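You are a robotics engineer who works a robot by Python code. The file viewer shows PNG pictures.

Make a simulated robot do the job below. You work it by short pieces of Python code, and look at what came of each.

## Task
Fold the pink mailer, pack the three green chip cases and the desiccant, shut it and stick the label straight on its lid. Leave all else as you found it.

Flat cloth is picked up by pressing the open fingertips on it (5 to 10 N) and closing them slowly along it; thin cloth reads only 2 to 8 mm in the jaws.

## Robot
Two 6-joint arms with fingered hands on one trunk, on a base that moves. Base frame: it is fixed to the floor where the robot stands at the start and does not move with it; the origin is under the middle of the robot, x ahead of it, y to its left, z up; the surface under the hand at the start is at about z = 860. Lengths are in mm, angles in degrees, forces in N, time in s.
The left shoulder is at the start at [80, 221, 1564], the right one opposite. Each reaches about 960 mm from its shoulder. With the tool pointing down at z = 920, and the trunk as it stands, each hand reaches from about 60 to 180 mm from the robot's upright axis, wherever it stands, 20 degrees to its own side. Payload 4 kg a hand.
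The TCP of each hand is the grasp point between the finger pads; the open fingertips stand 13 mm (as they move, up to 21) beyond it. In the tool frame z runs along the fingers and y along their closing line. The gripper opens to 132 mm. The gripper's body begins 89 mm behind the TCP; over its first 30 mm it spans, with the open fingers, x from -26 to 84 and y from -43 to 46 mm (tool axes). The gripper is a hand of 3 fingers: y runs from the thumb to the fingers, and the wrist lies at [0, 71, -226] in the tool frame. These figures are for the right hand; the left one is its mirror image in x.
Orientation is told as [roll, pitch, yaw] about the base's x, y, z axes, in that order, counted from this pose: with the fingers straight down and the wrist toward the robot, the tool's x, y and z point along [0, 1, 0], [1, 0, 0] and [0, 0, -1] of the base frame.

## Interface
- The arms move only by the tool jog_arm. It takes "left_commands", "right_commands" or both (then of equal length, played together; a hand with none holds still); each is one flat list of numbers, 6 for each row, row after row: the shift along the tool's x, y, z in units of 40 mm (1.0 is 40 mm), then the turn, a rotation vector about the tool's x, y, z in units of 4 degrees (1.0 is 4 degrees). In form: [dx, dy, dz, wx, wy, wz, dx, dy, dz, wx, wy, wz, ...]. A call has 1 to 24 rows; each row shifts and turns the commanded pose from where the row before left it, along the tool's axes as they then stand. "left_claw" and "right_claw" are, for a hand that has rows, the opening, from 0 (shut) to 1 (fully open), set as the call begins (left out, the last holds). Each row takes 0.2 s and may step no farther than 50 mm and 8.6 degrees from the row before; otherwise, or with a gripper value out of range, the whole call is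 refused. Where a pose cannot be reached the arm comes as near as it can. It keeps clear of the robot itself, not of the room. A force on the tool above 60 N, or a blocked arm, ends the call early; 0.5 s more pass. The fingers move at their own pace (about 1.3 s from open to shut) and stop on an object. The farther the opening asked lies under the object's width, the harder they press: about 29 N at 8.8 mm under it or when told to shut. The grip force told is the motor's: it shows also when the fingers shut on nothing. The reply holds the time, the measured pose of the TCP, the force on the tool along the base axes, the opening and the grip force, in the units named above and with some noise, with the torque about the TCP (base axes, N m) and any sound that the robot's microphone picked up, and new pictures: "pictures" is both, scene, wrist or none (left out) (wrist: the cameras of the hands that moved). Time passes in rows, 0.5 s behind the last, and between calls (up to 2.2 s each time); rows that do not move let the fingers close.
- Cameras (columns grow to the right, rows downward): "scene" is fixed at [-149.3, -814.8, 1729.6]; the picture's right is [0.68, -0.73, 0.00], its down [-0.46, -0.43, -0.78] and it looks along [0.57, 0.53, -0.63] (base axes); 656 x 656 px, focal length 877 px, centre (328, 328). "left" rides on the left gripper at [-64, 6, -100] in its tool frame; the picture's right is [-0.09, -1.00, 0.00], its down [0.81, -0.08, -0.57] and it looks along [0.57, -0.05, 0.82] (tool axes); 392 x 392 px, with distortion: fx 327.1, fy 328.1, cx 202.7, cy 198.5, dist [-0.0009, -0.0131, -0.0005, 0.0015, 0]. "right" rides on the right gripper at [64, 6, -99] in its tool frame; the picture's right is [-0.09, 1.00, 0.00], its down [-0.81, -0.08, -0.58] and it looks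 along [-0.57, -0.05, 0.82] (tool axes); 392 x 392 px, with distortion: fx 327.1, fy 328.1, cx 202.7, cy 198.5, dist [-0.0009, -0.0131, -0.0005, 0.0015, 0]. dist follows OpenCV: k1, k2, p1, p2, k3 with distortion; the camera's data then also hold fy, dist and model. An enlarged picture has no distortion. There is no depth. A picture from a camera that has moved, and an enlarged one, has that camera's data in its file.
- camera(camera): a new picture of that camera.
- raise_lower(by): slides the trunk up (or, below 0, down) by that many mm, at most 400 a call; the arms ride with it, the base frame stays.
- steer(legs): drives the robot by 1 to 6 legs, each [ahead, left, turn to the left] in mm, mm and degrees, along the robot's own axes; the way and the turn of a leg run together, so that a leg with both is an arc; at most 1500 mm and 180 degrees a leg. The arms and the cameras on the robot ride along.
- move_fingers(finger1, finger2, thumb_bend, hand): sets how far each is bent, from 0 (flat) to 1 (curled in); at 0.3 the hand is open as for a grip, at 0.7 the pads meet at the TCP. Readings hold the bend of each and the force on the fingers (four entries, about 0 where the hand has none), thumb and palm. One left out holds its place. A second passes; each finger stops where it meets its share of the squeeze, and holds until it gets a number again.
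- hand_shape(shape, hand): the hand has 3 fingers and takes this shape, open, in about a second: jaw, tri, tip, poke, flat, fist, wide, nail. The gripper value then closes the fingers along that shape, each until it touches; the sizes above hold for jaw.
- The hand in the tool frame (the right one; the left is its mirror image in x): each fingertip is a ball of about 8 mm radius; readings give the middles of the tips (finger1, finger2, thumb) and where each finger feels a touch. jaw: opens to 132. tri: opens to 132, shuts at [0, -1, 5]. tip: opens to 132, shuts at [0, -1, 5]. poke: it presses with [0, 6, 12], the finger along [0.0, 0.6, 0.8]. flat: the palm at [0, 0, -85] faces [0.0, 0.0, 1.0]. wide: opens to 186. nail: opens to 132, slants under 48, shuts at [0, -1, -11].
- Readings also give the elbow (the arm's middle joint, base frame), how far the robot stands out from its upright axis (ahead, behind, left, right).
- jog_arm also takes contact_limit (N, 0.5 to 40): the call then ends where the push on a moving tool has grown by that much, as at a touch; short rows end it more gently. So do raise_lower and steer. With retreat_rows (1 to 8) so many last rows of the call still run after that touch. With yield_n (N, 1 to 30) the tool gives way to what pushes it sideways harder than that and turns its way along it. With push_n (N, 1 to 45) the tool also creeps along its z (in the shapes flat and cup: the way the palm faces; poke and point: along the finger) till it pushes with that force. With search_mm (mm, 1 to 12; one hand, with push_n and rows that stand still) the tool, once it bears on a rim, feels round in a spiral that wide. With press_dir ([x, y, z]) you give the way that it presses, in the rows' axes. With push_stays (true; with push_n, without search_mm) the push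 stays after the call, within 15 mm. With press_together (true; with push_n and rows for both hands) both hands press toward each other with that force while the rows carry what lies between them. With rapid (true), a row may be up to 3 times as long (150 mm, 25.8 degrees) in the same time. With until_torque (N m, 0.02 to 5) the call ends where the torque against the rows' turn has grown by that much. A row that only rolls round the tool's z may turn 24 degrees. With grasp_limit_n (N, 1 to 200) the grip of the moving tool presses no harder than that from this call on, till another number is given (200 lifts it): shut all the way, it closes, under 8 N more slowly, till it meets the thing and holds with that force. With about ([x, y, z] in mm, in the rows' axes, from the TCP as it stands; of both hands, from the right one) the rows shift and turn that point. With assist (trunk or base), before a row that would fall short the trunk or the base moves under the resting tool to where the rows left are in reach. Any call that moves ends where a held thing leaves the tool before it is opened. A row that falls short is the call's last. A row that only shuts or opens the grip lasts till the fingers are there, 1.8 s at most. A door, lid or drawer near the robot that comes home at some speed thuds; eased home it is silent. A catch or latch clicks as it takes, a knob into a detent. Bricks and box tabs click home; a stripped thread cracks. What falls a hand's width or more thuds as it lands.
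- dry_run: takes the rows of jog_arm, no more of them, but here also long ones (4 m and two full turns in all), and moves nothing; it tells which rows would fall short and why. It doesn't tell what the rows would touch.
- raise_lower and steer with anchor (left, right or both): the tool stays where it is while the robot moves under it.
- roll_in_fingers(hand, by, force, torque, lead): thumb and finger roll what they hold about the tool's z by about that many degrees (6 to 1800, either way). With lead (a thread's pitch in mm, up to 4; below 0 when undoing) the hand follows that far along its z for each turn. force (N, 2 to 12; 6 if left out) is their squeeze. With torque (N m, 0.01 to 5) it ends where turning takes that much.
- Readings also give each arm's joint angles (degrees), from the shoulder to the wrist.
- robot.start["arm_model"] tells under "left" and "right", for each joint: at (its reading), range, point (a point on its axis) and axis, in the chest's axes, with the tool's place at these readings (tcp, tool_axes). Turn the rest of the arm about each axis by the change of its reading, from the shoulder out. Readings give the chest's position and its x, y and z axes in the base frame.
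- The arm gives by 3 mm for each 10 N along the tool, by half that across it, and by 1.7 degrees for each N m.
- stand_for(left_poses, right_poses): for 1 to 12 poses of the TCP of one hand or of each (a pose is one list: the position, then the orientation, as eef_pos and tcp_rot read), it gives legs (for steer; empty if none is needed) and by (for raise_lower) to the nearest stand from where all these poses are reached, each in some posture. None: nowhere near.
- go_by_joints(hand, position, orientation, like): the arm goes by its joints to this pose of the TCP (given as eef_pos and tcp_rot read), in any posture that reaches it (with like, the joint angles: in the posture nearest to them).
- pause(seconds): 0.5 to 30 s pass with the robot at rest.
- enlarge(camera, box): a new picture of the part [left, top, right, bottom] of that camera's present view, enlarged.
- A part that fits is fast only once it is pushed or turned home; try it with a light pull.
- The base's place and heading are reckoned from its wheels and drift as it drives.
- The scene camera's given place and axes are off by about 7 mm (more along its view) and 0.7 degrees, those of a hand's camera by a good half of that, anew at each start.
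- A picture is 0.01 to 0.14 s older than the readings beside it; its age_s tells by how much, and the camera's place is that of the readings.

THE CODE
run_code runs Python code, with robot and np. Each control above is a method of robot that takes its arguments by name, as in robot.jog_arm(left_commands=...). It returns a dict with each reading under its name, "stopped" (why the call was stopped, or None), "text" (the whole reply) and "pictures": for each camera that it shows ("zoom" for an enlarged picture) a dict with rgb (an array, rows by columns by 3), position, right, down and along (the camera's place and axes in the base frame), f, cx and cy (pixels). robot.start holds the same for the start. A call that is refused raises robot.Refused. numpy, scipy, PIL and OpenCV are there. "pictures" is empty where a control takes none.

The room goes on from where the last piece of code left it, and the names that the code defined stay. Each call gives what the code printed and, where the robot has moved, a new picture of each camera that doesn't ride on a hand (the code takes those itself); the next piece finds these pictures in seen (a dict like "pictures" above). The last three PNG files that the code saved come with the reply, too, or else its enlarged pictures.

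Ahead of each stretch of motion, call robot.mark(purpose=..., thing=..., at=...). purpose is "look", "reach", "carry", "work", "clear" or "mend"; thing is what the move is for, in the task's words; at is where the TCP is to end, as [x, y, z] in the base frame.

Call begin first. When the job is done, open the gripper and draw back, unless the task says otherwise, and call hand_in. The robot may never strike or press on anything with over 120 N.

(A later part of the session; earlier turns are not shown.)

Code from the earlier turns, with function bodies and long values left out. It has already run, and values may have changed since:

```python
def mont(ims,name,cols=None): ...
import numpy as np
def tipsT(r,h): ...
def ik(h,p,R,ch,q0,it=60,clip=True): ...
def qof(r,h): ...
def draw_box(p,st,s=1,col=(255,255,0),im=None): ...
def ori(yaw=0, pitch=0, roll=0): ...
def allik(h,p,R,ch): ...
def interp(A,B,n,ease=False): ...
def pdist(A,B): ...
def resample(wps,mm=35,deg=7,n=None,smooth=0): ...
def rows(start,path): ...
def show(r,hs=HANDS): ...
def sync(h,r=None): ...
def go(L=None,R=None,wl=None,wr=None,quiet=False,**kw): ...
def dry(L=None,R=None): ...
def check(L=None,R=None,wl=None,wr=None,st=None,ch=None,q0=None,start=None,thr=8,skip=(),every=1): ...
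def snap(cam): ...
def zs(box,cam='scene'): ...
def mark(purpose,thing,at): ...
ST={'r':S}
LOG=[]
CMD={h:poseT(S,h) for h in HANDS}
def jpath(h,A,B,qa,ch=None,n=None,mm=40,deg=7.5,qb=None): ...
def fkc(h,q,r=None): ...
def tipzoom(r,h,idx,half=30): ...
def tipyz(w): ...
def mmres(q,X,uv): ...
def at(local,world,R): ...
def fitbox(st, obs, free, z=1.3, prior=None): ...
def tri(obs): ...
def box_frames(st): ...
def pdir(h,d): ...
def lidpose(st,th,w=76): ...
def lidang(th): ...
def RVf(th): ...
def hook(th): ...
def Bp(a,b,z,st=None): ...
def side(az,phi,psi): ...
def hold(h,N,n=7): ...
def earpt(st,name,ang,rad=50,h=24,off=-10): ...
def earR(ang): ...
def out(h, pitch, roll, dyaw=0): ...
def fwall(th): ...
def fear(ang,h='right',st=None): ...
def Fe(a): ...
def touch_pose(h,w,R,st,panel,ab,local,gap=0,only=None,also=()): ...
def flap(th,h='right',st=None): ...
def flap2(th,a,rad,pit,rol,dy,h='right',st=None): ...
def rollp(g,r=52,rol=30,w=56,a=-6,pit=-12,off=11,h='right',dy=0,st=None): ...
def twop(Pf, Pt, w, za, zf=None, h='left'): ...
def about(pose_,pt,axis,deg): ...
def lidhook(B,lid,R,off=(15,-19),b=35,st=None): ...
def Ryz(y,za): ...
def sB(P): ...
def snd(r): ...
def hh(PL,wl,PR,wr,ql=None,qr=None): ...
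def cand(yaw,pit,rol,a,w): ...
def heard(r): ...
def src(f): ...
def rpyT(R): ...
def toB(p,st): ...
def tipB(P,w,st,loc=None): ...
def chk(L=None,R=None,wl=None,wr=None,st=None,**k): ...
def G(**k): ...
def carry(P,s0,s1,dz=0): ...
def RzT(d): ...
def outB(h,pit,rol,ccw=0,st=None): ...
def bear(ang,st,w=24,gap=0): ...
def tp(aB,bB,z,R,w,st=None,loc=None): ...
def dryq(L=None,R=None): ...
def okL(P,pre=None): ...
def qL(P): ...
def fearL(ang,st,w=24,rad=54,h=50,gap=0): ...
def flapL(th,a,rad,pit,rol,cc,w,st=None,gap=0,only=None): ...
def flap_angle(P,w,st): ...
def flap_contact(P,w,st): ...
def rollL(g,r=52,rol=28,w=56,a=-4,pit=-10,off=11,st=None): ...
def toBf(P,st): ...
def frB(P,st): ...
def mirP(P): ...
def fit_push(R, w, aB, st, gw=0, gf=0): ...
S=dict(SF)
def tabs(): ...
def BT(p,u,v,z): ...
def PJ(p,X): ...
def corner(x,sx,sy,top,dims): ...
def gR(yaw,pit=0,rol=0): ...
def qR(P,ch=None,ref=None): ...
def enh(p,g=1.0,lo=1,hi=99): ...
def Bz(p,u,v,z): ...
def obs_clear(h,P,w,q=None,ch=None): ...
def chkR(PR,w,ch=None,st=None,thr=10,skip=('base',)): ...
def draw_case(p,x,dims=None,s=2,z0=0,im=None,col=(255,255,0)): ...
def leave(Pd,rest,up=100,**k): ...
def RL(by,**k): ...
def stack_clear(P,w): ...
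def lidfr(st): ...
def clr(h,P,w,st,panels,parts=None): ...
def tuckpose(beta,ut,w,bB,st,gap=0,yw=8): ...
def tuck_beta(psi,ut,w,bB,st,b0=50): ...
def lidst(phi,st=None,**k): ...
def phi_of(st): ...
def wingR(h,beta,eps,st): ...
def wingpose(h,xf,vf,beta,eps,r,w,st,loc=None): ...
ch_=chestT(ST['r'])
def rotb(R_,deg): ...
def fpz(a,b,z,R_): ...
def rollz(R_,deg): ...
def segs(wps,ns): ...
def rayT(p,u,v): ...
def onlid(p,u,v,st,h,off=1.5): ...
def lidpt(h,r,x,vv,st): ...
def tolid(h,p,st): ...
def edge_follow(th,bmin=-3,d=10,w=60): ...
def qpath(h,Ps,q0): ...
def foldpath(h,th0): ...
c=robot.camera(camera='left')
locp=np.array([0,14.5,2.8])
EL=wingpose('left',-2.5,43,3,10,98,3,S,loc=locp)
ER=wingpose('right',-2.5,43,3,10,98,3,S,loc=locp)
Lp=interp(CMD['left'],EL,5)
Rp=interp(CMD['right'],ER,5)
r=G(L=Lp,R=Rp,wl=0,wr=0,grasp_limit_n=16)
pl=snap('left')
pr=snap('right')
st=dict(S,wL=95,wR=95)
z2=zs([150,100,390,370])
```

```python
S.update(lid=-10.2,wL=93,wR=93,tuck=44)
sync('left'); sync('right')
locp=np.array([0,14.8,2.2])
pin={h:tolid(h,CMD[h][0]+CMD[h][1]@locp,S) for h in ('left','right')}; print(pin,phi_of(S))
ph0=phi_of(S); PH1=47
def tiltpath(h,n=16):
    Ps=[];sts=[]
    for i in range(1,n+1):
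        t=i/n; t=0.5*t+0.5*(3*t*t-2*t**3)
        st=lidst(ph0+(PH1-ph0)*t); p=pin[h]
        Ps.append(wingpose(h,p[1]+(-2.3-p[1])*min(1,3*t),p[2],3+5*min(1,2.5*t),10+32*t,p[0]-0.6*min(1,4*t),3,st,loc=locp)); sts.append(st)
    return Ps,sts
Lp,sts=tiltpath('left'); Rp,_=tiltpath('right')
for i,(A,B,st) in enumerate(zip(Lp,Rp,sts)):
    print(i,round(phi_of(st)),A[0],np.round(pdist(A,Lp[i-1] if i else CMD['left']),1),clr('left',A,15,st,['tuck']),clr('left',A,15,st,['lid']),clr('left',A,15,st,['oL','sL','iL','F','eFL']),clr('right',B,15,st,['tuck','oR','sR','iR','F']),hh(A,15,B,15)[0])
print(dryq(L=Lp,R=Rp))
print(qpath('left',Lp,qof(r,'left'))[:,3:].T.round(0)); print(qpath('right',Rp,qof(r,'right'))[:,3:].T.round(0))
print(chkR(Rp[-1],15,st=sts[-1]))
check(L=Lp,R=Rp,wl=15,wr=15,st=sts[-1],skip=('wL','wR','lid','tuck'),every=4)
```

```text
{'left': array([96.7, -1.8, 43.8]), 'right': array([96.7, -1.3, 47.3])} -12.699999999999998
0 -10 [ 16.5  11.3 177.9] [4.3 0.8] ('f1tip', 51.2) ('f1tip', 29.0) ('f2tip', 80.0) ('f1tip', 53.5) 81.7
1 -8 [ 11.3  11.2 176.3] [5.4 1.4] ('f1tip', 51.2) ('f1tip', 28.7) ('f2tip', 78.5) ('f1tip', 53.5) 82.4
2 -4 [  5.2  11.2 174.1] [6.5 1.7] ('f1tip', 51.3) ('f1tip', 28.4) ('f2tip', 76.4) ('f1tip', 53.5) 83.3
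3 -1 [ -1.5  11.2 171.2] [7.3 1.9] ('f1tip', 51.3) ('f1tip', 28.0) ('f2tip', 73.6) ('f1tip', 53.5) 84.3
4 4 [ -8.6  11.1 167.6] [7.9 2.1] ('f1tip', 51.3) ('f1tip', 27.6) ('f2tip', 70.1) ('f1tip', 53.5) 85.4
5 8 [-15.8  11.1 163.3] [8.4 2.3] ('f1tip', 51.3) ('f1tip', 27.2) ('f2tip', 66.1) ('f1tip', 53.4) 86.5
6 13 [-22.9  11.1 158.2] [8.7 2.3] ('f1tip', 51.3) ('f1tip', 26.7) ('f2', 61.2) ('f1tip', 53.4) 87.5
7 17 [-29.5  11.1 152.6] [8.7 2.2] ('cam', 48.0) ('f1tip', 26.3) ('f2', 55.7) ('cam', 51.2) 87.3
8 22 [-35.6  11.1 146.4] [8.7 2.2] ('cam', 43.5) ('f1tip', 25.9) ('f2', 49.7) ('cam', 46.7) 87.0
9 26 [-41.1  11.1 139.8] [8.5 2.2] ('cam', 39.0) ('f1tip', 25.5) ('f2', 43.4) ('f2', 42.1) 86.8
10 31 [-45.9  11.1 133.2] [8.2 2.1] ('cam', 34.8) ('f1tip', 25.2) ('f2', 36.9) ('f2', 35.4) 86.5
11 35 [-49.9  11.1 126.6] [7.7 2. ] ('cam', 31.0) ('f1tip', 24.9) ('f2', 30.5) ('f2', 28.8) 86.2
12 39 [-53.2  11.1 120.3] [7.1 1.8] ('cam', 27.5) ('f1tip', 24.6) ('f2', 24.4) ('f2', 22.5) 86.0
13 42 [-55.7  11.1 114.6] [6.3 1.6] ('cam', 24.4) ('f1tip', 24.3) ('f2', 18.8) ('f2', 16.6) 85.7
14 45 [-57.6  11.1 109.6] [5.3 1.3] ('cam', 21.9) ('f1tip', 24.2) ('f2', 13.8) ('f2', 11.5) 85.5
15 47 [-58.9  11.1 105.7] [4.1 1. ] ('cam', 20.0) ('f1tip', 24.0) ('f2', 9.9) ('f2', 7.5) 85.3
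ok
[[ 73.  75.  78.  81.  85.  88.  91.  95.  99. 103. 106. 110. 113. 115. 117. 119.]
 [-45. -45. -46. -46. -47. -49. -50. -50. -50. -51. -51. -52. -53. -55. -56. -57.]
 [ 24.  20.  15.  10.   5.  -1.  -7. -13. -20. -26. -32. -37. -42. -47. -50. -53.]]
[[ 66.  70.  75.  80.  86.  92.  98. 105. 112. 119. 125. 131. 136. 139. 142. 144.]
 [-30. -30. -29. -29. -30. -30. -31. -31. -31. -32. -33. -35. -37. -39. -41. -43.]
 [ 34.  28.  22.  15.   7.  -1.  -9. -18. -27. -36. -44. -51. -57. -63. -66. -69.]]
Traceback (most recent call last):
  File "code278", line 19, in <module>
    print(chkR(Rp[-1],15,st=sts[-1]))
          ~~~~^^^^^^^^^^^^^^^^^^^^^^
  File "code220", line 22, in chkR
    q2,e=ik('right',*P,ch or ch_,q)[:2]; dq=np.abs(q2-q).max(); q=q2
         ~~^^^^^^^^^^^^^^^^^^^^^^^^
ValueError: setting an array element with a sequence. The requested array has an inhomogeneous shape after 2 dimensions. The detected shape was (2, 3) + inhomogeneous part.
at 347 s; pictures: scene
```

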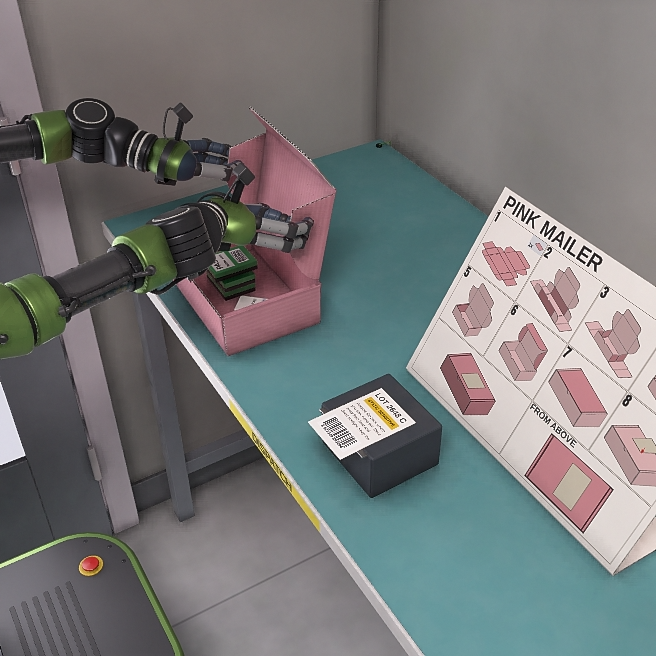

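```python
PH1=44
Lp,sts=tiltpath('left'); Rp,_=tiltpath('right')
print(dryq(L=Lp,R=Rp))
print(obs_clear('right',Rp[-1],15))
check(L=Lp,R=Rp,wl=15,wr=15,st=sts[-1],skip=('wL','wR','lid','tuck'),every=5)
```

```text
ok
{}
 0 | l [ 17  11 178] q[ -1 -17 102  72 -45  24] | r [  13 -177  179] q[-17 -16 101  66 -30  34] 
 5 | l [-14  11 164] q[  2 -21  98  86 -49   1] | r [ -18 -176  164] q[-17 -19  97  89 -31   3] 
10 | l [-44  11 137] q[  2 -22  87 103 -50 -26] | r [ -47 -176  135] q[-20 -20  86 120 -32 -37] 
15 | l [-57  11 111] q[  2 -19  75 115 -54 -46] | r [ -60 -176  109] q[-22 -17  74 140 -38 -63]
at 347 s; pictures: scene
```

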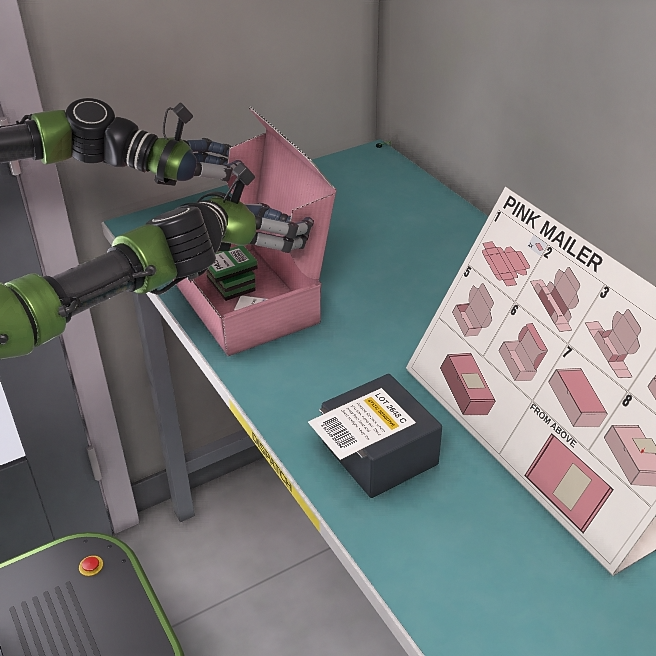

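```python
mark('work','swing the pink mailer lid forward, wings inside the walls',Lp[-1][0])
r=G(L=Lp,R=Rp)
S.update(sts[-1])
for h in ('left','right'): print(h,[tolid(h,t,S) for t in tipsT(r,h)],r[h+'_finger forces'],r[h+'_fingertips'])
pl=snap('left'); pr=snap('right')
mont([draw_box(pl,S,2),draw_box(pr,S,2)],'h.png')
z2=zs([130,130,370,370]); draw_box(z2,S,2).save('b.png')
```

```text
t 350.7 stopped: None {}
  left p [-58.1  13.3 112. ] rpy [-92.1  -5.3  84.3] dcmd [-1.   2.2  0.9] [-0.3 -0.4  0.1] F [0.7 3.4 0.6] M [-0.1 -0.1  0.1] w 9.4 gf 15.8 ff [9.3, 2.0, 0.0, 0.1, 7.4, 0.0] q [  2. -20.  76. 116. -55. -47.]
  right p [ -58.4 -176.5  111.7] rpy [ 91.7  -5.5 -84.3] dcmd [ 1.1 -0.   3. ] [ 0.  0. -0.] F [-2.1 -4.4  5.8] M [ 0.1 -0.2 -0.1] w 9.9 gf 16.5 ff [9.4, 2.3, 0.0, 0.0, 7.8, 0.0] q [-23. -18.  75. 140. -38. -62.]
  extra {'left_touch': [[-11.9, 18.0, 4.3], [11.2, 14.9, 5.3], [1.2, 12.3, 0.3]], 'right_touch': [[11.7, 19.0, 5.2], [-11.0, 16.6, 4.9], [-0.2, 13.5, -0.9]], "left joints allow a turn about the tool's z of": [50.0, -60.0], "right joints allow a turn about the tool's z of": [40.0, -30.0]}
left [array([105.7,   6.8,  34.6]), array([87.5,  8.2, 49.9]), array([98.3, -8.5, 46.1])] [9.3, 2.0, 0.0, 0.1, 7.4, 0.0] [[-11.8, 22.8, 3.0], [12.0, 22.2, 3.6], [0.0, 6.1, 0.9]]
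right [array([106. ,   5.2,  33.8]), array([87.2,  5.5, 49.4]), array([99. , -9.5, 47.4])] [9.4, 2.3, 0.0, 0.0, 7.8, 0.0] [[12.7, 23.7, 3.5], [-11.6, 21.8, 4.6], [-0.2, 7.2, -0.3]]
at 351 s; pictures: scene, h.png, b.png
```

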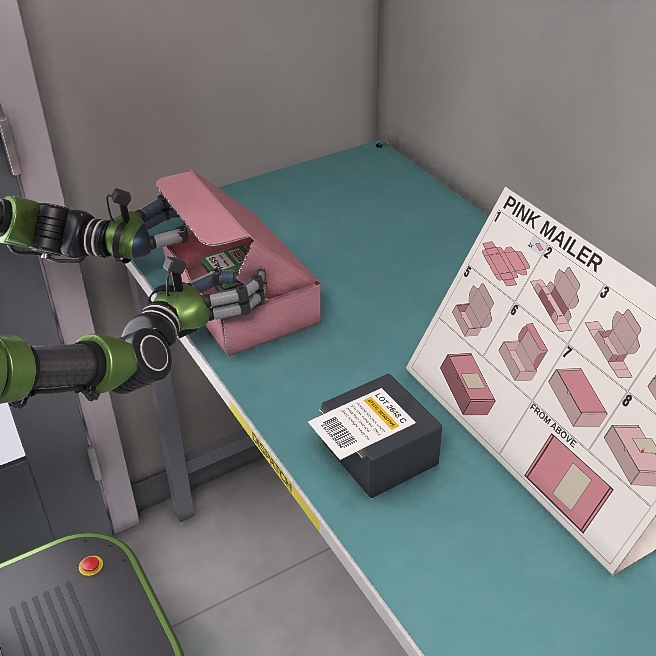

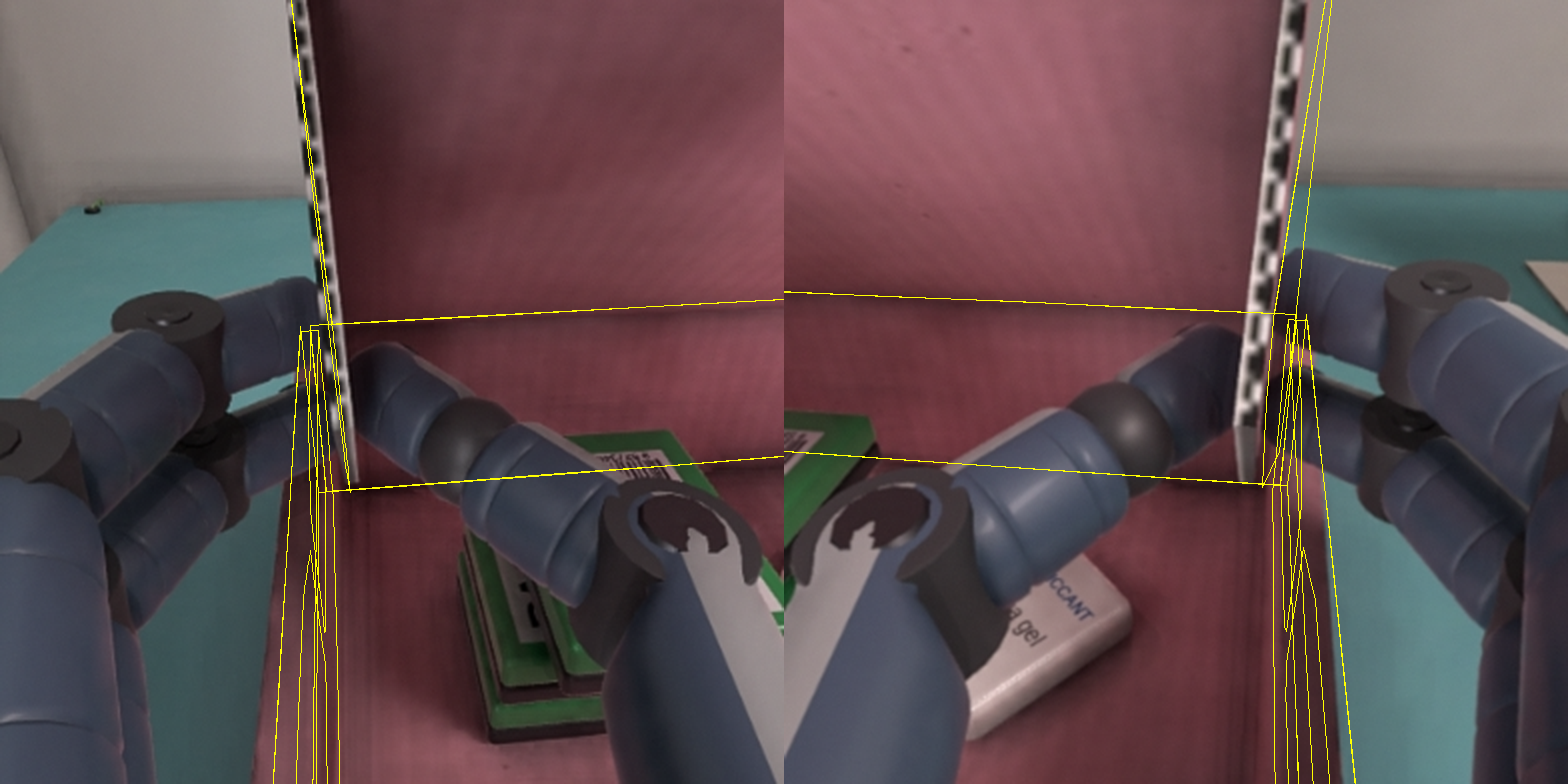

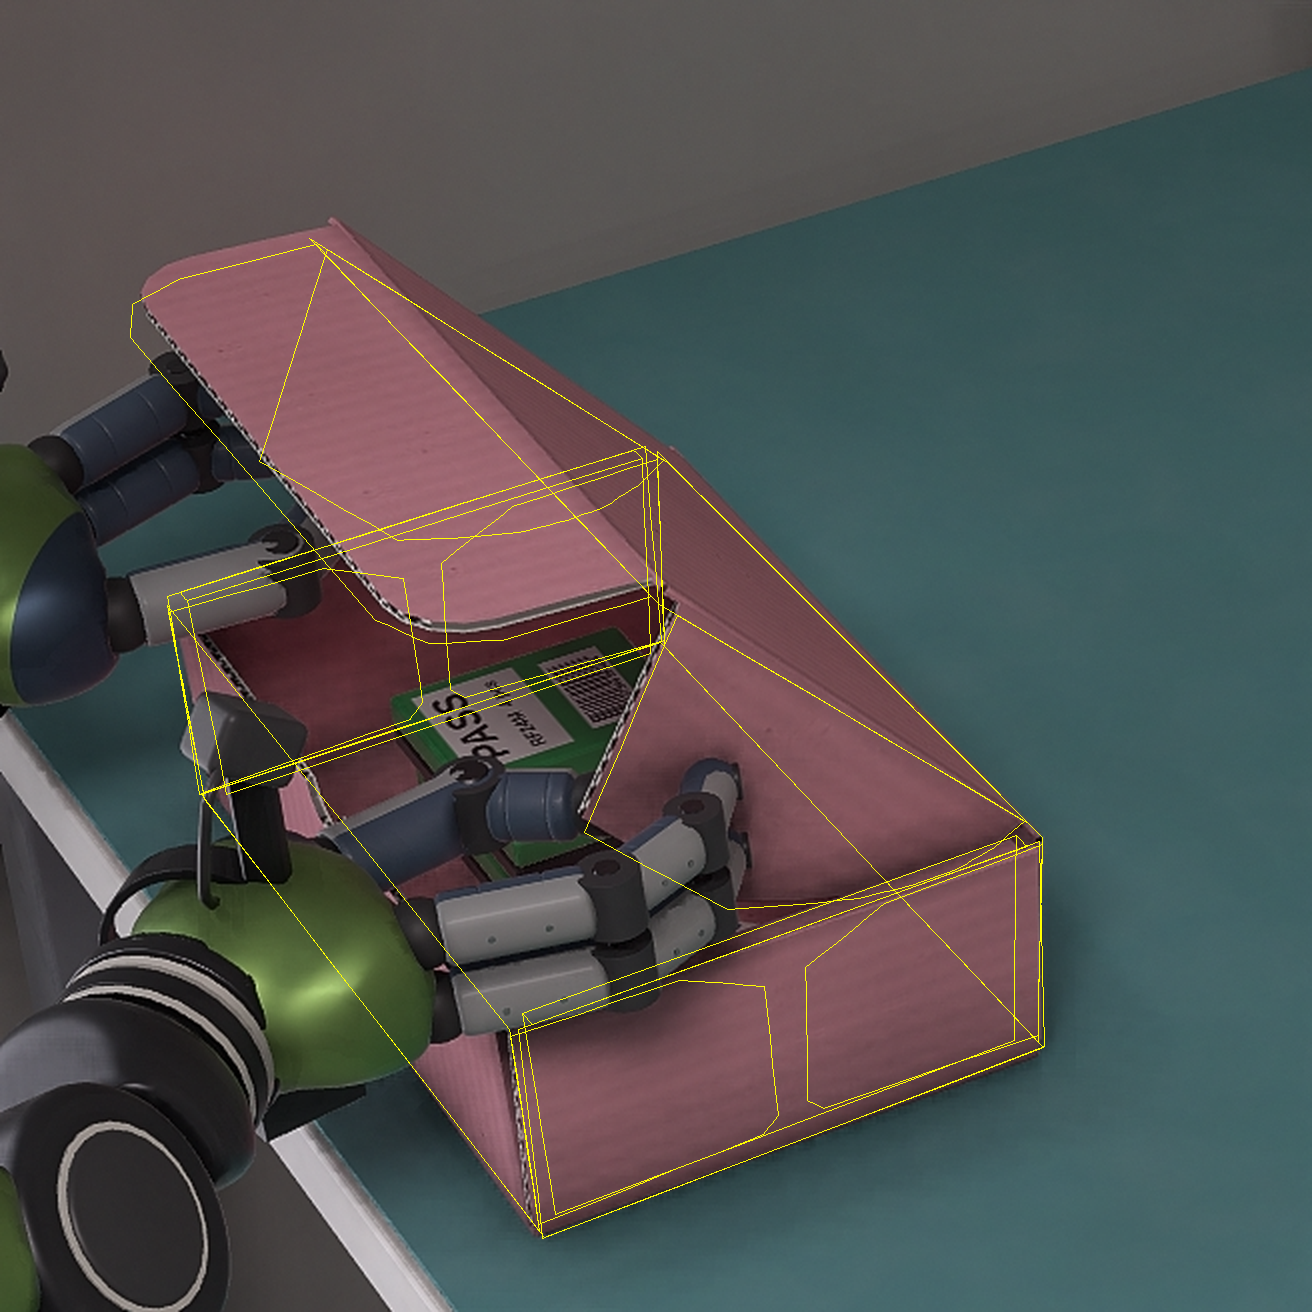

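```python
def u2(p,pts,s=2): return [(u/s,v/s) for u,v in pts]
S.update(lidst(42.0,tuck=44.5))
draw_box(z2,S,2).save('b.png')
def lam(st): return 90-phi_of(st)
def cgrip(st,tau,ut,psi,w,bB=0,gap=0,yw=0):
    o,u,s,v=lidfr(st); t=np.radians(tau)
    T=o+u*(155+ut*np.cos(t)+(9.6+gap)*np.sin(t))+v*(ut*np.sin(t)-(9.6+gap)*np.cos(t))+s*bB
    R_=RzT(st['yaw']+yw)@ori(0,lam(st)-psi,0)
    return (T-R_@np.array([0,-8.7-w/2,4.]),R_)
print(ori(0,-20,0))
for l_,tau,psi in ((48,44.5,68),(48,75,66),(48,106,62),(25,106,62),(17,106,62)):
    st=lidst(90-l_,tuck=tau); P=cgrip(st,tau,32,psi,32)
    print(l_,tau,P[0],qL(P),clr('left',P,32,st,['lid'],['f']),clr('left',P,32,st,['tuck'],['th']),clr('left',P,32,st,['tuck'],['f']),clr('left',P,32,st,['F']), 'R hand vs tuck',clr('right',CMD['right'],12,st,['tuck']) if l_==48 else '', hh(P,32,CMD['right'],12))
```

```text
[[ 0.   0.9  0.3]
 [ 1.   0.   0. ]
 [ 0.   0.3 -0.9]]
48 44.5 [-68.4 -82.7 212.9] None ('f1tip', 21.3) ('thtip', -0.0) ('f1tip', 21.3) ('thtip', 120.5) R hand vs tuck ('cam', 28.2) (np.float64(94.1), np.str_('thtip'), np.str_('th'))
48 75 [-69.5 -82.7 194.6] None ('f1tip', 6.0) ('thtip', -0.0) ('f1tip', 6.3) ('thtip', 103.1) R hand vs tuck ('cam', 33.5) (np.float64(79.1), np.str_('thtip'), np.str_('th'))
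48 106 [-60.9 -82.7 176.9] None ('f1tip', -0.6) ('thtip', -0.0) ('f1', 14.8) ('thtip', 90.2) R hand vs tuck ('th', 16.8) (np.float64(67.9), np.str_('thtip'), np.str_('th'))
25 106 [-92.8 -82.7 127.4] [ -33.1   -7.3  108.1    1.8 -103.5   33.7] ('f1tip', -0.6) ('thtip', -0.0) ('f1', 14.8) ('th', 26.7) R hand vs tuck  (np.float64(16.1), np.str_('cam'), np.str_('cam'))
17 106 [-98.9 -82.7 107.7] [-36.9 -12.  107.   -2.9 -91.2  37. ] ('f1tip', -0.6) ('thtip', -0.0) ('f1', 14.8) ('th', 3.8) R hand vs tuck  (np.float64(-2.6), np.str_('cam'), np.str_('cam'))
at 351 s; pictures: b.png
```

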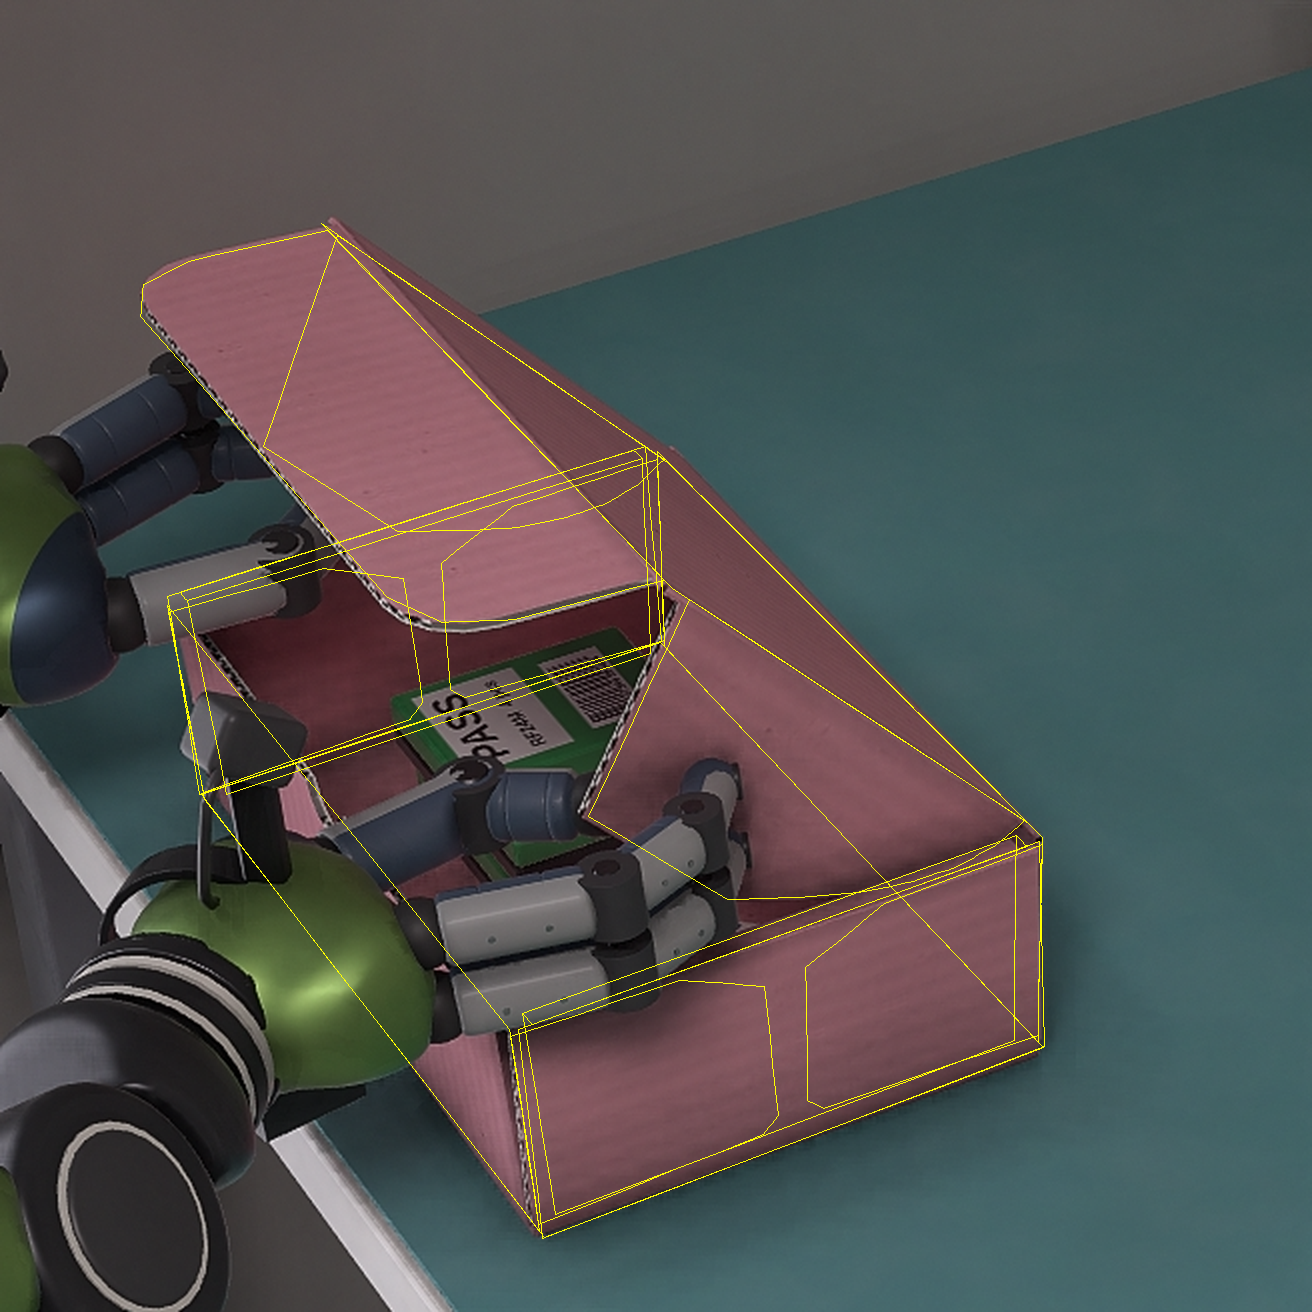

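```python
def cgrip(st,tau,ut,psi,w,bB=0,gap=0,yw=0,rev=False):
    o,u,s,v=lidfr(st); t=np.radians(tau)
    T=o+u*(155+ut*np.cos(t)+(9.6+gap)*np.sin(t))+v*(ut*np.sin(t)-(9.6+gap)*np.cos(t))+s*bB
    R_=RzT(st['yaw']+yw)@ori(0,lam(st)-psi,0)
    if rev:
        R_=R_@np.diag([-1.,-1,1]); return (T-R_@np.array([0,8+w/2,5.]),R_)
    return (T-R_@np.array([0,-8.7-w/2,4.]),R_)
for rev,ut,w,cases in ((False,45,40,((48,44.5,95),(48,75,88),(48,106,79),(25,106,79),(20,106,79))),(True,35,36,((48,44.5,68),(48,75,66),(48,106,60),(25,106,60),(18,106,60),(10,95,30),(0,90,8)))):
  for l_,tau,psi in cases:
    st=lidst(90-l_,tuck=tau); P=cgrip(st,tau,ut,psi,w,rev=rev)
    print(rev,l_,tau,P[0],[np.round(q if not isinstance(q,tuple) else q[0]).tolist() for q in allik('left',P[0],P[1],ch_)],'wrist',P[0]+P[1]@np.array([0,71,-226]))
```

```text
False 48 44.5 [-86.5 -82.7 225.2] [[-36.0, -9.0, 123.0, -4.0, -109.0, 35.0]] wrist [-203.4  -82.7  431.2]
False 48 75 [-83.9 -82.7 198.8] [[-33.0, -6.0, 118.0, 0.0, -112.0, 34.0]] wrist [-174.8  -82.7  417.5]
False 48 106 [-68.3 -82.7 174.3] [] wrist [-123.8  -82.7  404.5]
False 25 106 [-98.5 -82.7 122.1] [[-41.0, -16.0, 109.0, -9.0, -83.0, 41.0]] wrist [-239.6  -82.7  312.3]
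False 20 106 [-102.1  -82.7  109.4] [[-44.0, -17.0, 106.0, -13.0, -76.0, 46.0]] wrist [-259.3  -82.7  286.6]
True 48 44.5 [-70.5 -82.7 214.4] [[-37.0, -11.0, 121.0, -37.0, -61.0, -139.0], [-37.0, -11.0, 121.0, 143.0, 61.0, 41.0]] wrist [-214.5  -82.7  402.5]
True 48 75 [-71.2 -82.7 194.6] [[-37.0, -11.0, 118.0, -36.0, -61.0, -139.0], [-37.0, -11.0, 118.0, 144.0, 61.0, 41.0]] wrist [-208.6  -82.7  387.6]
True 48 106 [-61.1 -82.7 174.8] [[-34.0, -7.0, 113.0, -29.0, -63.0, -143.0], [-34.0, -7.0, 113.0, 151.0, 63.0, 37.0]] wrist [-177.6  -82.7  381.1]
True 25 106 [-92.1 -82.7 125.4] [[-47.0, -19.0, 105.0, -73.0, -48.0, -98.0], [-47.0, -19.0, 105.0, 107.0, 48.0, 82.0]] wrist [-279.9  -82.7  269.8]
True 18 106 [-97.4 -82.7 108.3] [[-51.0, -20.0, 98.0, -89.0, -50.0, -82.0], [-51.0, -20.0, 98.0, 91.0, 50.0, 98.0]] wrist [-301.4  -82.7  228.7]
True 10 95 [-97.7 -82.7  80.4] [[-41.0, -15.0, 101.0, -51.0, -47.0, -116.0], [-41.0, -15.0, 101.0, 129.0, 47.0, 64.0]] wrist [-241.7  -82.7  268.5]
True 0 90 [-94.7 -82.7  47.5] [[-36.0, -10.0, 95.0, -35.0, -50.0, -130.0], [-36.0, -10.0, 95.0, 145.0, 50.0, 50.0]] wrist [-196.4  -82.7  261.4]
at 351 s; pictures: none, as the robot has not moved
```

```python
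r=ST['r']; sync('left'); P0=CMD['left']
print(P0[1], out('left',-92,0,0))
def oL(pit,roll_): return rollz(out('left',pit,0,0),roll_)
HG=cgrip(S,44.5,35,68,36,gap=14,rev=True)
print(HG[0],HG[1]); print(oL(-20,-90))
Lw=[P0,(P0[0]+np.array([-12,5,0]),P0[1]),(np.array([-108,22,117.]),oL(-84,0)),(np.array([-150,22,160.]),oL(-60,0)),(np.array([-152,0,218.]),oL(-35,-15)),(np.array([-120,-50,240.]),RzT(-35)@HG[1]),HG]
Lp=segs(Lw,[1,2,4,4,6,5])
pv=P0
for i,A in enumerate(Lp):
    print(i,A[0],np.round(pdist(pv,A),1),clr('left',A,36,S,['tuck','lid']),clr('left',A,36,S,['F','oL','sL','iL']),hh(A,36,CMD['right'],12)); pv=A
print(qpath('left',Lp,qof(r,'left')).T.round(0))
print(dryq(L=Lp))
```

```text
[[ 0.   0.1  1. ]
 [ 0.1  1.  -0.1]
 [-1.   0.1  0. ]] [[ 0. -0.  1.]
 [ 0.  1.  0.]
 [-1.  0.  0.]]
[-69.6 -82.7 228.4] [[ 0.  -0.9  0.3]
 [-1.   0.   0. ]
 [ 0.  -0.3 -0.9]]
[[-0.  -0.9  0.3]
 [-1.   0.   0. ]
 [-0.  -0.3 -0.9]]
0 [-70.1  18.3 112. ] [13.  0.] ('f1tip', 37.0) ('f2tip', 18.0) (np.float64(88.0), np.str_('th'), np.str_('th'))
1 [-89.   20.2 114.5] [19.2  5.7] ('cam', 50.8) ('f2tip', 19.2) (np.float64(90.7), np.str_('th'), np.str_('th'))
2 [-108.   22.  117.] [19.2  5.7] ('f1tip', 57.2) ('f2tip', 20.5) (np.float64(95.7), np.str_('th'), np.str_('th'))
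3 [-118.5   22.   127.8] [15.  6.] ('f1tip', 48.8) ('f2tip', 30.7) (np.float64(102.2), np.str_('th'), np.str_('th'))
4 [-129.    22.   138.5] [15.  6.] ('th', 42.0) ('f2tip', 42.0) (np.float64(108.9), np.str_('th'), np.str_('th'))
5 [-139.5   22.   149.2] [15.  6.] ('th', 35.3) ('f2tip', 55.3) (np.float64(115.9), np.str_('th'), np.str_('palm'))
6 [-150.   22.  160.] [15.  6.] ('th', 30.8) ('f2tip', 69.7) (np.float64(123.2), np.str_('th'), np.str_('palm'))
7 [-150.5   16.5  174.5] [15.5  7.3] ('thtip', 18.7) ('f2tip', 83.0) (np.float64(124.2), np.str_('th'), np.str_('cam'))
8 [-151.   11.  189.] [15.5  7.3] ('thtip', 10.6) ('f2tip', 97.2) (np.float64(123.8), np.str_('th'), np.str_('cam'))
9 [-151.5    5.5  203.5] [15.5  7.3] ('thtip', 12.1) ('f2tip', 112.1) (np.float64(126.6), np.str_('th'), np.str_('cam'))
10 [-152.    0.  218.] [15.5  7.3] ('thtip', 21.8) ('f2tip', 127.0) (np.float64(130.4), np.str_('th'), np.str_('cam'))
11 [-146.7   -8.3  221.7] [10.6  8. ] ('thtip', 22.8) ('f2tip', 128.9) (np.float64(129.0), np.str_('th'), np.str_('cam'))
12 [-141.3  -16.7  225.3] [10.6  8. ] ('f1tip', 21.6) ('f2tip', 131.3) (np.float64(129.2), np.str_('th'), np.str_('cam'))
13 [-136.  -25.  229.] [10.6  8. ] ('f1tip', 20.3) ('f2tip', 134.0) (np.float64(129.6), np.str_('th'), np.str_('cam'))
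14 [-130.7  -33.3  232.7] [10.6  8. ] ('f1tip', 21.0) ('f2tip', 137.2) (np.float64(129.0), np.str_('th'), np.str_('cam'))
15 [-125.3  -41.7  236.3] [10.6  8. ] ('f1tip', 22.3) ('f2tip', 140.8) (np.float64(128.4), np.str_('thtip'), np.str_('cam'))
16 [-120.  -50.  240.] [10.6  8. ] ('f1tip', 24.1) ('f1tip', 143.2) (np.float64(122.6), np.str_('f2tip'), np.str_('cam'))
17 [-109.9  -56.5  237.7] [12.2  7. ] ('f1tip', 21.3) ('f1tip', 140.5) (np.float64(114.7), np.str_('f2tip'), np.str_('cam'))
18 [-99.8 -63.1 235.4] [12.2  7. ] ('f2tip', 18.9) ('f1tip', 138.1) (np.float64(107.9), np.str_('f2tip'), np.str_('cam'))
19 [-89.8 -69.6 233. ] [12.2  7. ] ('f2tip', 17.2) ('f2tip', 135.9) (np.float64(102.1), np.str_('f2'), np.str_('cam'))
20 [-79.7 -76.2 230.7] [12.2  7. ] ('f2tip', 15.6) ('f2tip', 134.4) (np.float64(96.7), np.str_('f2'), np.str_('cam'))
21 [-69.6 -82.7 228.4] [12.2  7. ] ('f1tip', 14.0) ('f1tip', 133.9) (np.float64(90.4), np.str_('f2'), np.str_('cam'))
[[  4.   1.  -4.  -4.  -4.  -4.  -4.  -8. -10. -11. -12. -13. -15. -16. -17. -17. -17. -22. -27. -32. -35. -38.]
 [-21. -25. -30. -33. -37. -39. -41. -41. -40. -38. -35. -33. -31. -29. -27. -25. -23. -21. -19. -15. -11.  -7.]
 [ 76.  82.  87.  96. 104. 111. 117. 123. 128. 132. 135. 135. 135. 135. 135. 134. 134. 133. 131. 129. 126. 122.]
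 [114. 117. 121. 111.  98.  84.  71.  60.  49.  42.  37.  34.  31.  28.  25.  21.  19.   6.  -7. -18. -28. -36.]
 [-56. -50. -44. -39. -36. -36. -39. -39. -42. -47. -54. -53. -53. -53. -53. -53. -54. -52. -53. -56. -61. -67.]
 [-46. -42. -39. -25.  -8.  10.  27.  47.  66.  81.  94. 106. 118. 129. 139. 150. 160. 172. 172. 172. 172. 172.]]
left hand would fall short: row 19, 20, 21, 22 (row 19: joint 6 at its end (1 is at the shoulder); short by 12.0 mm and 7.0 degrees; another posture o
at 351 s; pictures: scene
```

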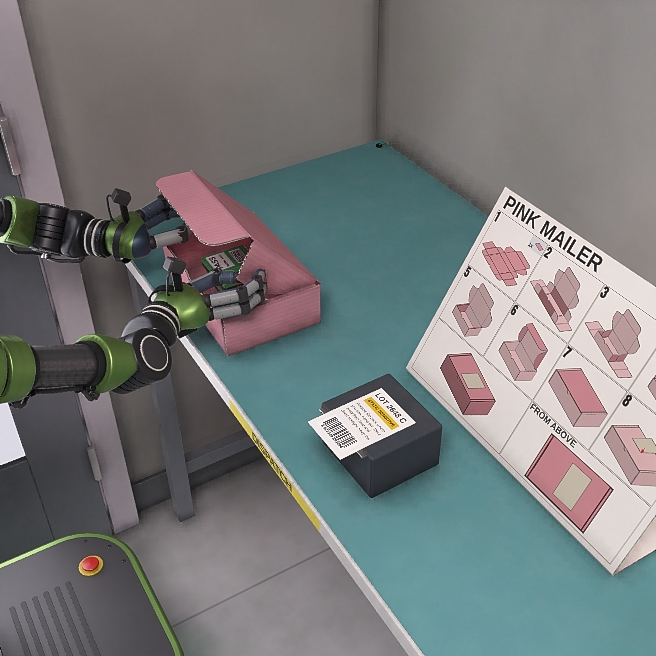

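```python
print(robot.start['arm_model']['left'].keys() if hasattr(robot.start['arm_model']['left'],'keys') else robot.start['arm_model']['left'])
am=robot.start['arm_model']['left']
try: print([j['range'] for j in am['joints']])
except Exception as e: print(am)
for bB in (0,30):
  for psi in (80,83,86,89):
    st=lidst(42,tuck=107); sep=(48*np.sin(np.radians(107))+2.8+9.6)/np.sin(np.radians(psi)); w=sep-16.7
    P=cgrip(st,107,48,psi,w,bB=bB)
    q=ik('left',P[0],P[1],ch_,np.array([-33,-6,118,0,-110,34.]),clip=False)
    print(bB,psi,round(w,1),P[0],q[0],tolid('left',P[0]+P[1]@np.array([0,8+w/2,5]),st))
```

```text
dict_keys(['at', 'range', 'point', 'axis', 'slides', 'tcp', 'tool_axes'])
{'at': [0.0, 36.62, 0.0, 56.76, 0.0, -104.58, -0.01], 'range': [[-107.0, 107.0], [-66.0, 124.0], [0.0, 0.0], [2.0, 147.0], [-164.0, 164.0], [-115.0, 115.0], [-172.0, 172.0]], 'point': [[73.5, 220.5, 104.1], [73.9, 220.6, 0.5], [141.4, 220.6, -89.6], [329.1, 220.6, -276.9], [440.7, 220.6, -307.9], [672.8, 220.6, -293.3], [659.5, 220.6, -362.0]], 'axis': [[-0.0039, -0.0002, 1.0], [0.0, -1.0, -0.0002], [0.0, 0.0, 0.0], [0.0, -1.0, -0.0002], [-0.998, 0.0, -0.0629], [0.0, -1.0, -0.0002], [0.1903, -0.0002, 0.9817]], 'slides': [False, False, False, False, False, False, False], 'tcp': [720.5, 220.6, -524.8], 'tool_axes': [[0.0001, 1.0, 0.0002], [0.8744, -0.0002, 0.4853], [0.4853, 0.0001, -0.8744]]}
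0 80 42.5 [-68.5 -82.7 172.2] [ -29.3   -0.4  109.5    4.5 -116.2   31.3] [ 138.9 -110.5   -9.4]
0 83 42.0 [-69.7 -82.7 173.2] [ -30.4   -2.2  111.1    2.9 -113.3   31.7] [ 142.  -110.5   -9.5]
0 86 41.7 [-71.  -82.7 174.3] [ -31.4   -4.   112.4    1.2 -110.3   32.1] [ 145.1 -110.5   -9.5]
0 89 41.6 [-72.2 -82.7 175.3] [ -32.6   -5.7  113.6   -0.4 -107.2   32.7] [ 148.1 -110.5   -9.6]
30 80 42.5 [-68.5 -52.7 172.2] [ -25.1   -2.5  111.8    3.9 -116.7   26.9] [138.9 -80.5  -9.4]
30 83 42.0 [-69.7 -52.7 173.2] [ -26.1   -4.3  113.3    2.5 -113.6   27.3] [142.  -80.5  -9.5]
30 86 41.7 [-71.  -52.7 174.3] [ -27.1   -6.2  114.7    1.1 -110.5   27.7] [145.1 -80.5  -9.5]
30 89 41.6 [-72.2 -52.7 175.3] [ -28.1   -8.   115.9   -0.4 -107.1   28.2] [148.1 -80.5  -9.6]
at 351 s; pictures: none, as the robot has not moved
```

```python
HG=cgrip(S,44.5,45,98,42,gap=12)
print(HG[0],oL(-50,90)-HG[1])
Lw=[P0,(P0[0]+np.array([-12,5,0]),P0[1]),(np.array([-108,22,117.]),oL(-84,0)),(np.array([-150,22,165.]),oL(-72,12)),(np.array([-156,0,222.]),oL(-62,42)),(np.array([-128,-45,243.]),oL(-56,72)),HG]
Lp=segs(Lw,[1,2,3,4,4,4])
pv=P0
for i,A in enumerate(Lp):
    print(i,A[0],np.round(pdist(pv,A),1),clr('left',A,42,S,['tuck','lid']),clr('left',A,42,S,['F','oL','sL','iL']),hh(A,42,CMD['right'],12)); pv=A
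print(qpath('left',Lp,qof(r,'left')).T.round(0))
print(dryq(L=Lp))
Fp=[cgrip(S,t,45,98-14*(t-44.5)/62.5,42) for t in np.linspace(44.5,107,10)]
print(qpath('left',Fp,qpath('left',Lp,qof(r,'left'))[-1]).T.round(0))
for t,A in zip(np.linspace(44.5,107,10),Fp):
    st=dict(S,tuck=t); print(round(t),clr('left',A,42,st,['lid'],['f']),clr('left',A,42,st,['tuck'],['th']),clr('right',CMD['right'],12,st,['tuck']),hh(A,42,CMD['right'],12))
```

```text
[-86.4 -82.7 238.7] [[ 0. -0.  0.]
 [ 0.  0.  0.]
 [ 0.  0.  0.]]
0 [-70.1  18.3 112. ] [13.  0.] ('f1tip', 37.5) ('f2tip', 18.8) (np.float64(86.5), np.str_('th'), np.str_('th'))
1 [-89.   20.2 114.5] [19.2  5.7] ('cam', 50.8) ('f2tip', 20.0) (np.float64(89.3), np.str_('th'), np.str_('th'))
2 [-108.   22.  117.] [19.2  5.7] ('f1tip', 58.3) ('f2tip', 21.4) (np.float64(94.4), np.str_('th'), np.str_('th'))
3 [-122.   22.  133.] [21.3  5.7] ('f1tip', 43.8) ('f2tip', 38.7) (np.float64(102.3), np.str_('th'), np.str_('th'))
4 [-136.   22.  149.] [21.3  5.7] ('f1tip', 33.4) ('f2tip', 57.8) (np.float64(109.6), np.str_('th'), np.str_('palm'))
5 [-150.   22.  165.] [21.3  5.7] ('f1tip', 28.9) ('f2tip', 78.6) (np.float64(117.4), np.str_('th'), np.str_('palm'))
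6 [-151.5   16.5  179.2] [15.3  7.9] ('f1tip', 20.7) ('thtip', 90.0) (np.float64(119.7), np.str_('th'), np.str_('palm'))
7 [-153.    11.   193.5] [15.3  7.9] ('f1tip', 22.4) ('thtip', 101.5) (np.float64(123.3), np.str_('th'), np.str_('palm'))
8 [-154.5    5.5  207.8] [15.3  7.9] ('thtip', 23.0) ('thtip', 113.3) (np.float64(126.0), np.str_('th'), np.str_('cam'))
9 [-156.    0.  222.] [15.3  7.9] ('thtip', 27.7) ('thtip', 125.5) (np.float64(127.4), np.str_('th'), np.str_('cam'))
10 [-149.   -11.2  227.2] [14.3  7.6] ('thtip', 23.8) ('thtip', 127.0) (np.float64(120.9), np.str_('th'), np.str_('cam'))
11 [-142.   -22.5  232.5] [14.3  7.6] ('thtip', 20.7) ('thtip', 129.0) (np.float64(115.0), np.str_('th'), np.str_('cam'))
12 [-135.   -33.8  237.8] [14.3  7.6] ('thtip', 18.8) ('thtip', 131.7) (np.float64(109.8), np.str_('th'), np.str_('cam'))
13 [-128.  -45.  243.] [14.3  7.6] ('thtip', 18.7) ('thtip', 135.1) (np.float64(105.4), np.str_('th'), np.str_('cam'))
14 [-117.6  -54.4  241.9] [14.1  4.7] ('thtip', 13.9) ('th', 132.7) (np.float64(99.7), np.str_('th'), np.str_('cam'))
15 [-107.2  -63.9  240.9] [14.1  4.7] ('th', 11.7) ('th', 131.0) (np.float64(94.6), np.str_('th'), np.str_('cam'))
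16 [-96.8 -73.3 239.8] [14.1  4.7] ('th', 11.3) ('th', 130.1) (np.float64(90.2), np.str_('th'), np.str_('cam'))
17 [-86.4 -82.7 238.7] [14.1  4.7] ('th', 11.3) ('th', 130.0) (np.float64(86.7), np.str_('th'), np.str_('cam'))
[[   4.    1.   -4.   -3.   -4.   -6.   -9.  -13.  -17.  -22.  -26.  -29.  -32.  -35.  -36.  -36.  -37.  -37.]
 [ -21.  -25.  -30.  -34.  -38.  -42.  -43.  -43.  -42.  -41.  -37.  -33.  -29.  -25.  -21.  -17.  -13.  -10.]
 [  76.   82.   87.   97.  105.  113.  119.  124.  129.  134.  135.  135.  135.  135.  133.  131.  128.  125.]
 [ 114.  117.  121.  109.   94.   79.   61.   43.   29.   19.   13.    8.    3.   -0.   -2.   -3.   -5.   -6.]
 [ -56.  -50.  -44.  -39.  -36.  -34.  -35.  -39.  -46.  -55.  -63.  -72.  -81.  -90.  -95. -100. -104. -108.]
 [ -46.  -42.  -39.  -28.  -14.    1.   16.   30.   41.   48.   51.   51.   50.   48.   45.   42.   39.   35.]]
ok
[[ -38.  -37.  -36.  -36.  -35.  -34.  -33.  -32.  -31.  -31.]
 [ -10.  -10.   -9.   -9.   -8.   -7.   -6.   -5.   -4.   -2.]
 [ 124.  123.  122.  121.  120.  118.  117.  115.  113.  112.]
 [  -6.   -5.   -4.   -3.   -2.   -1.   -0.    1.    2.    2.]
 [-106. -107. -107. -108. -109. -110. -110. -111. -112. -113.]
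 [  36.   35.   35.   35.   34.   34.   33.   33.   32.   32.]]
44 ('f1tip', 47.3) ('th', -0.7) ('cam', 28.2) (np.float64(82.0), np.str_('th'), np.str_('cam'))
51 ('f1tip', 40.9) ('thtip', -0.0) ('cam', 25.8) (np.float64(80.5), np.str_('th'), np.str_('cam'))
58 ('f1tip', 34.2) ('thtip', -0.0) ('cam', 25.6) (np.float64(79.3), np.str_('th'), np.str_('cam'))
65 ('f1tip', 27.4) ('thtip', -0.0) ('cam', 27.6) (np.float64(78.3), np.str_('th'), np.str_('cam'))
72 ('f1tip', 20.6) ('thtip', -0.0) ('cam', 31.6) (np.float64(74.9), np.str_('thtip'), np.str_('th'))
79 ('f1tip', 14.0) ('thtip', -0.0) ('cam', 36.9) (np.float64(70.6), np.str_('thtip'), np.str_('th'))
86 ('f1tip', 8.0) ('thtip', -0.0) ('th', 32.2) (np.float64(66.7), np.str_('thtip'), np.str_('th'))
93 ('f1tip', 3.8) ('thtip', -0.0) ('th', 26.7) (np.float64(63.3), np.str_('th'), np.str_('th'))
100 ('f1tip', 2.8) ('thtip', -0.0) ('th', 21.2) (np.float64(60.3), np.str_('th'), np.str_('th'))
107 ('f1tip', 2.7) ('thtip', -0.0) ('th', 16.2) (np.float64(57.9), np.str_('th'), np.str_('th'))
at 351 s; pictures: scene
```

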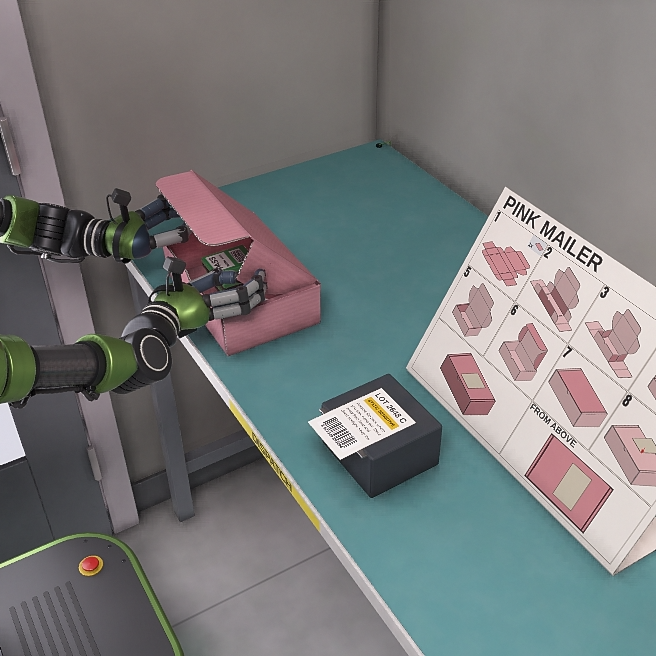

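```python
mark('reach','front tuck of the pink mailer lid',HG[0])
r=G(L=Lp,wl=42)
pl=snap('left'); pr=snap('right')
mont([draw_box(pl,S,2),draw_box(pr,S,2)],'h.png')
z2=zs([130,130,370,370]); draw_box(z2,S,2).save('b.png')
```

```text
t 355.6 stopped: None {}
  left p [-84.5 -83.7 236.2] rpy [  0.3 -49.7  -0.7] dcmd [ 1.9 -1.  -2.5] [ 0.2  0.3 -0.4] F [-0.1 -0.3 -0.5] M [ 0. -0. -0.] w 42.5 gf 0.0 ff [0.1, 0.0, 0.1, 0.0, 0.0, 0.1] q [ -38.  -10.  126.   -6. -108.   36.]
  right p [ -58.4 -175.9  110.4] rpy [ 91.4  -5.3 -84.1] dcmd [1.2 0.5 1.7] [0.2 0.3 0.1] F [-1.8 -3.4  4.2] M [ 0.  -0.1 -0.1] w 9.6 gf 15.5 ff [7.6, 3.2, 0.1, 0.0, 7.5, 0.0] q [-22. -18.  75. 139. -38. -62.]
  extra {'right_touch': [[11.6, 17.8, 4.6], [-11.4, 16.0, 5.2], [-1.0, 14.1, -1.4]], "left joints allow a turn about the tool's z of": [20.0, -120.0]}
at 356 s; pictures: scene, h.png, b.png
```

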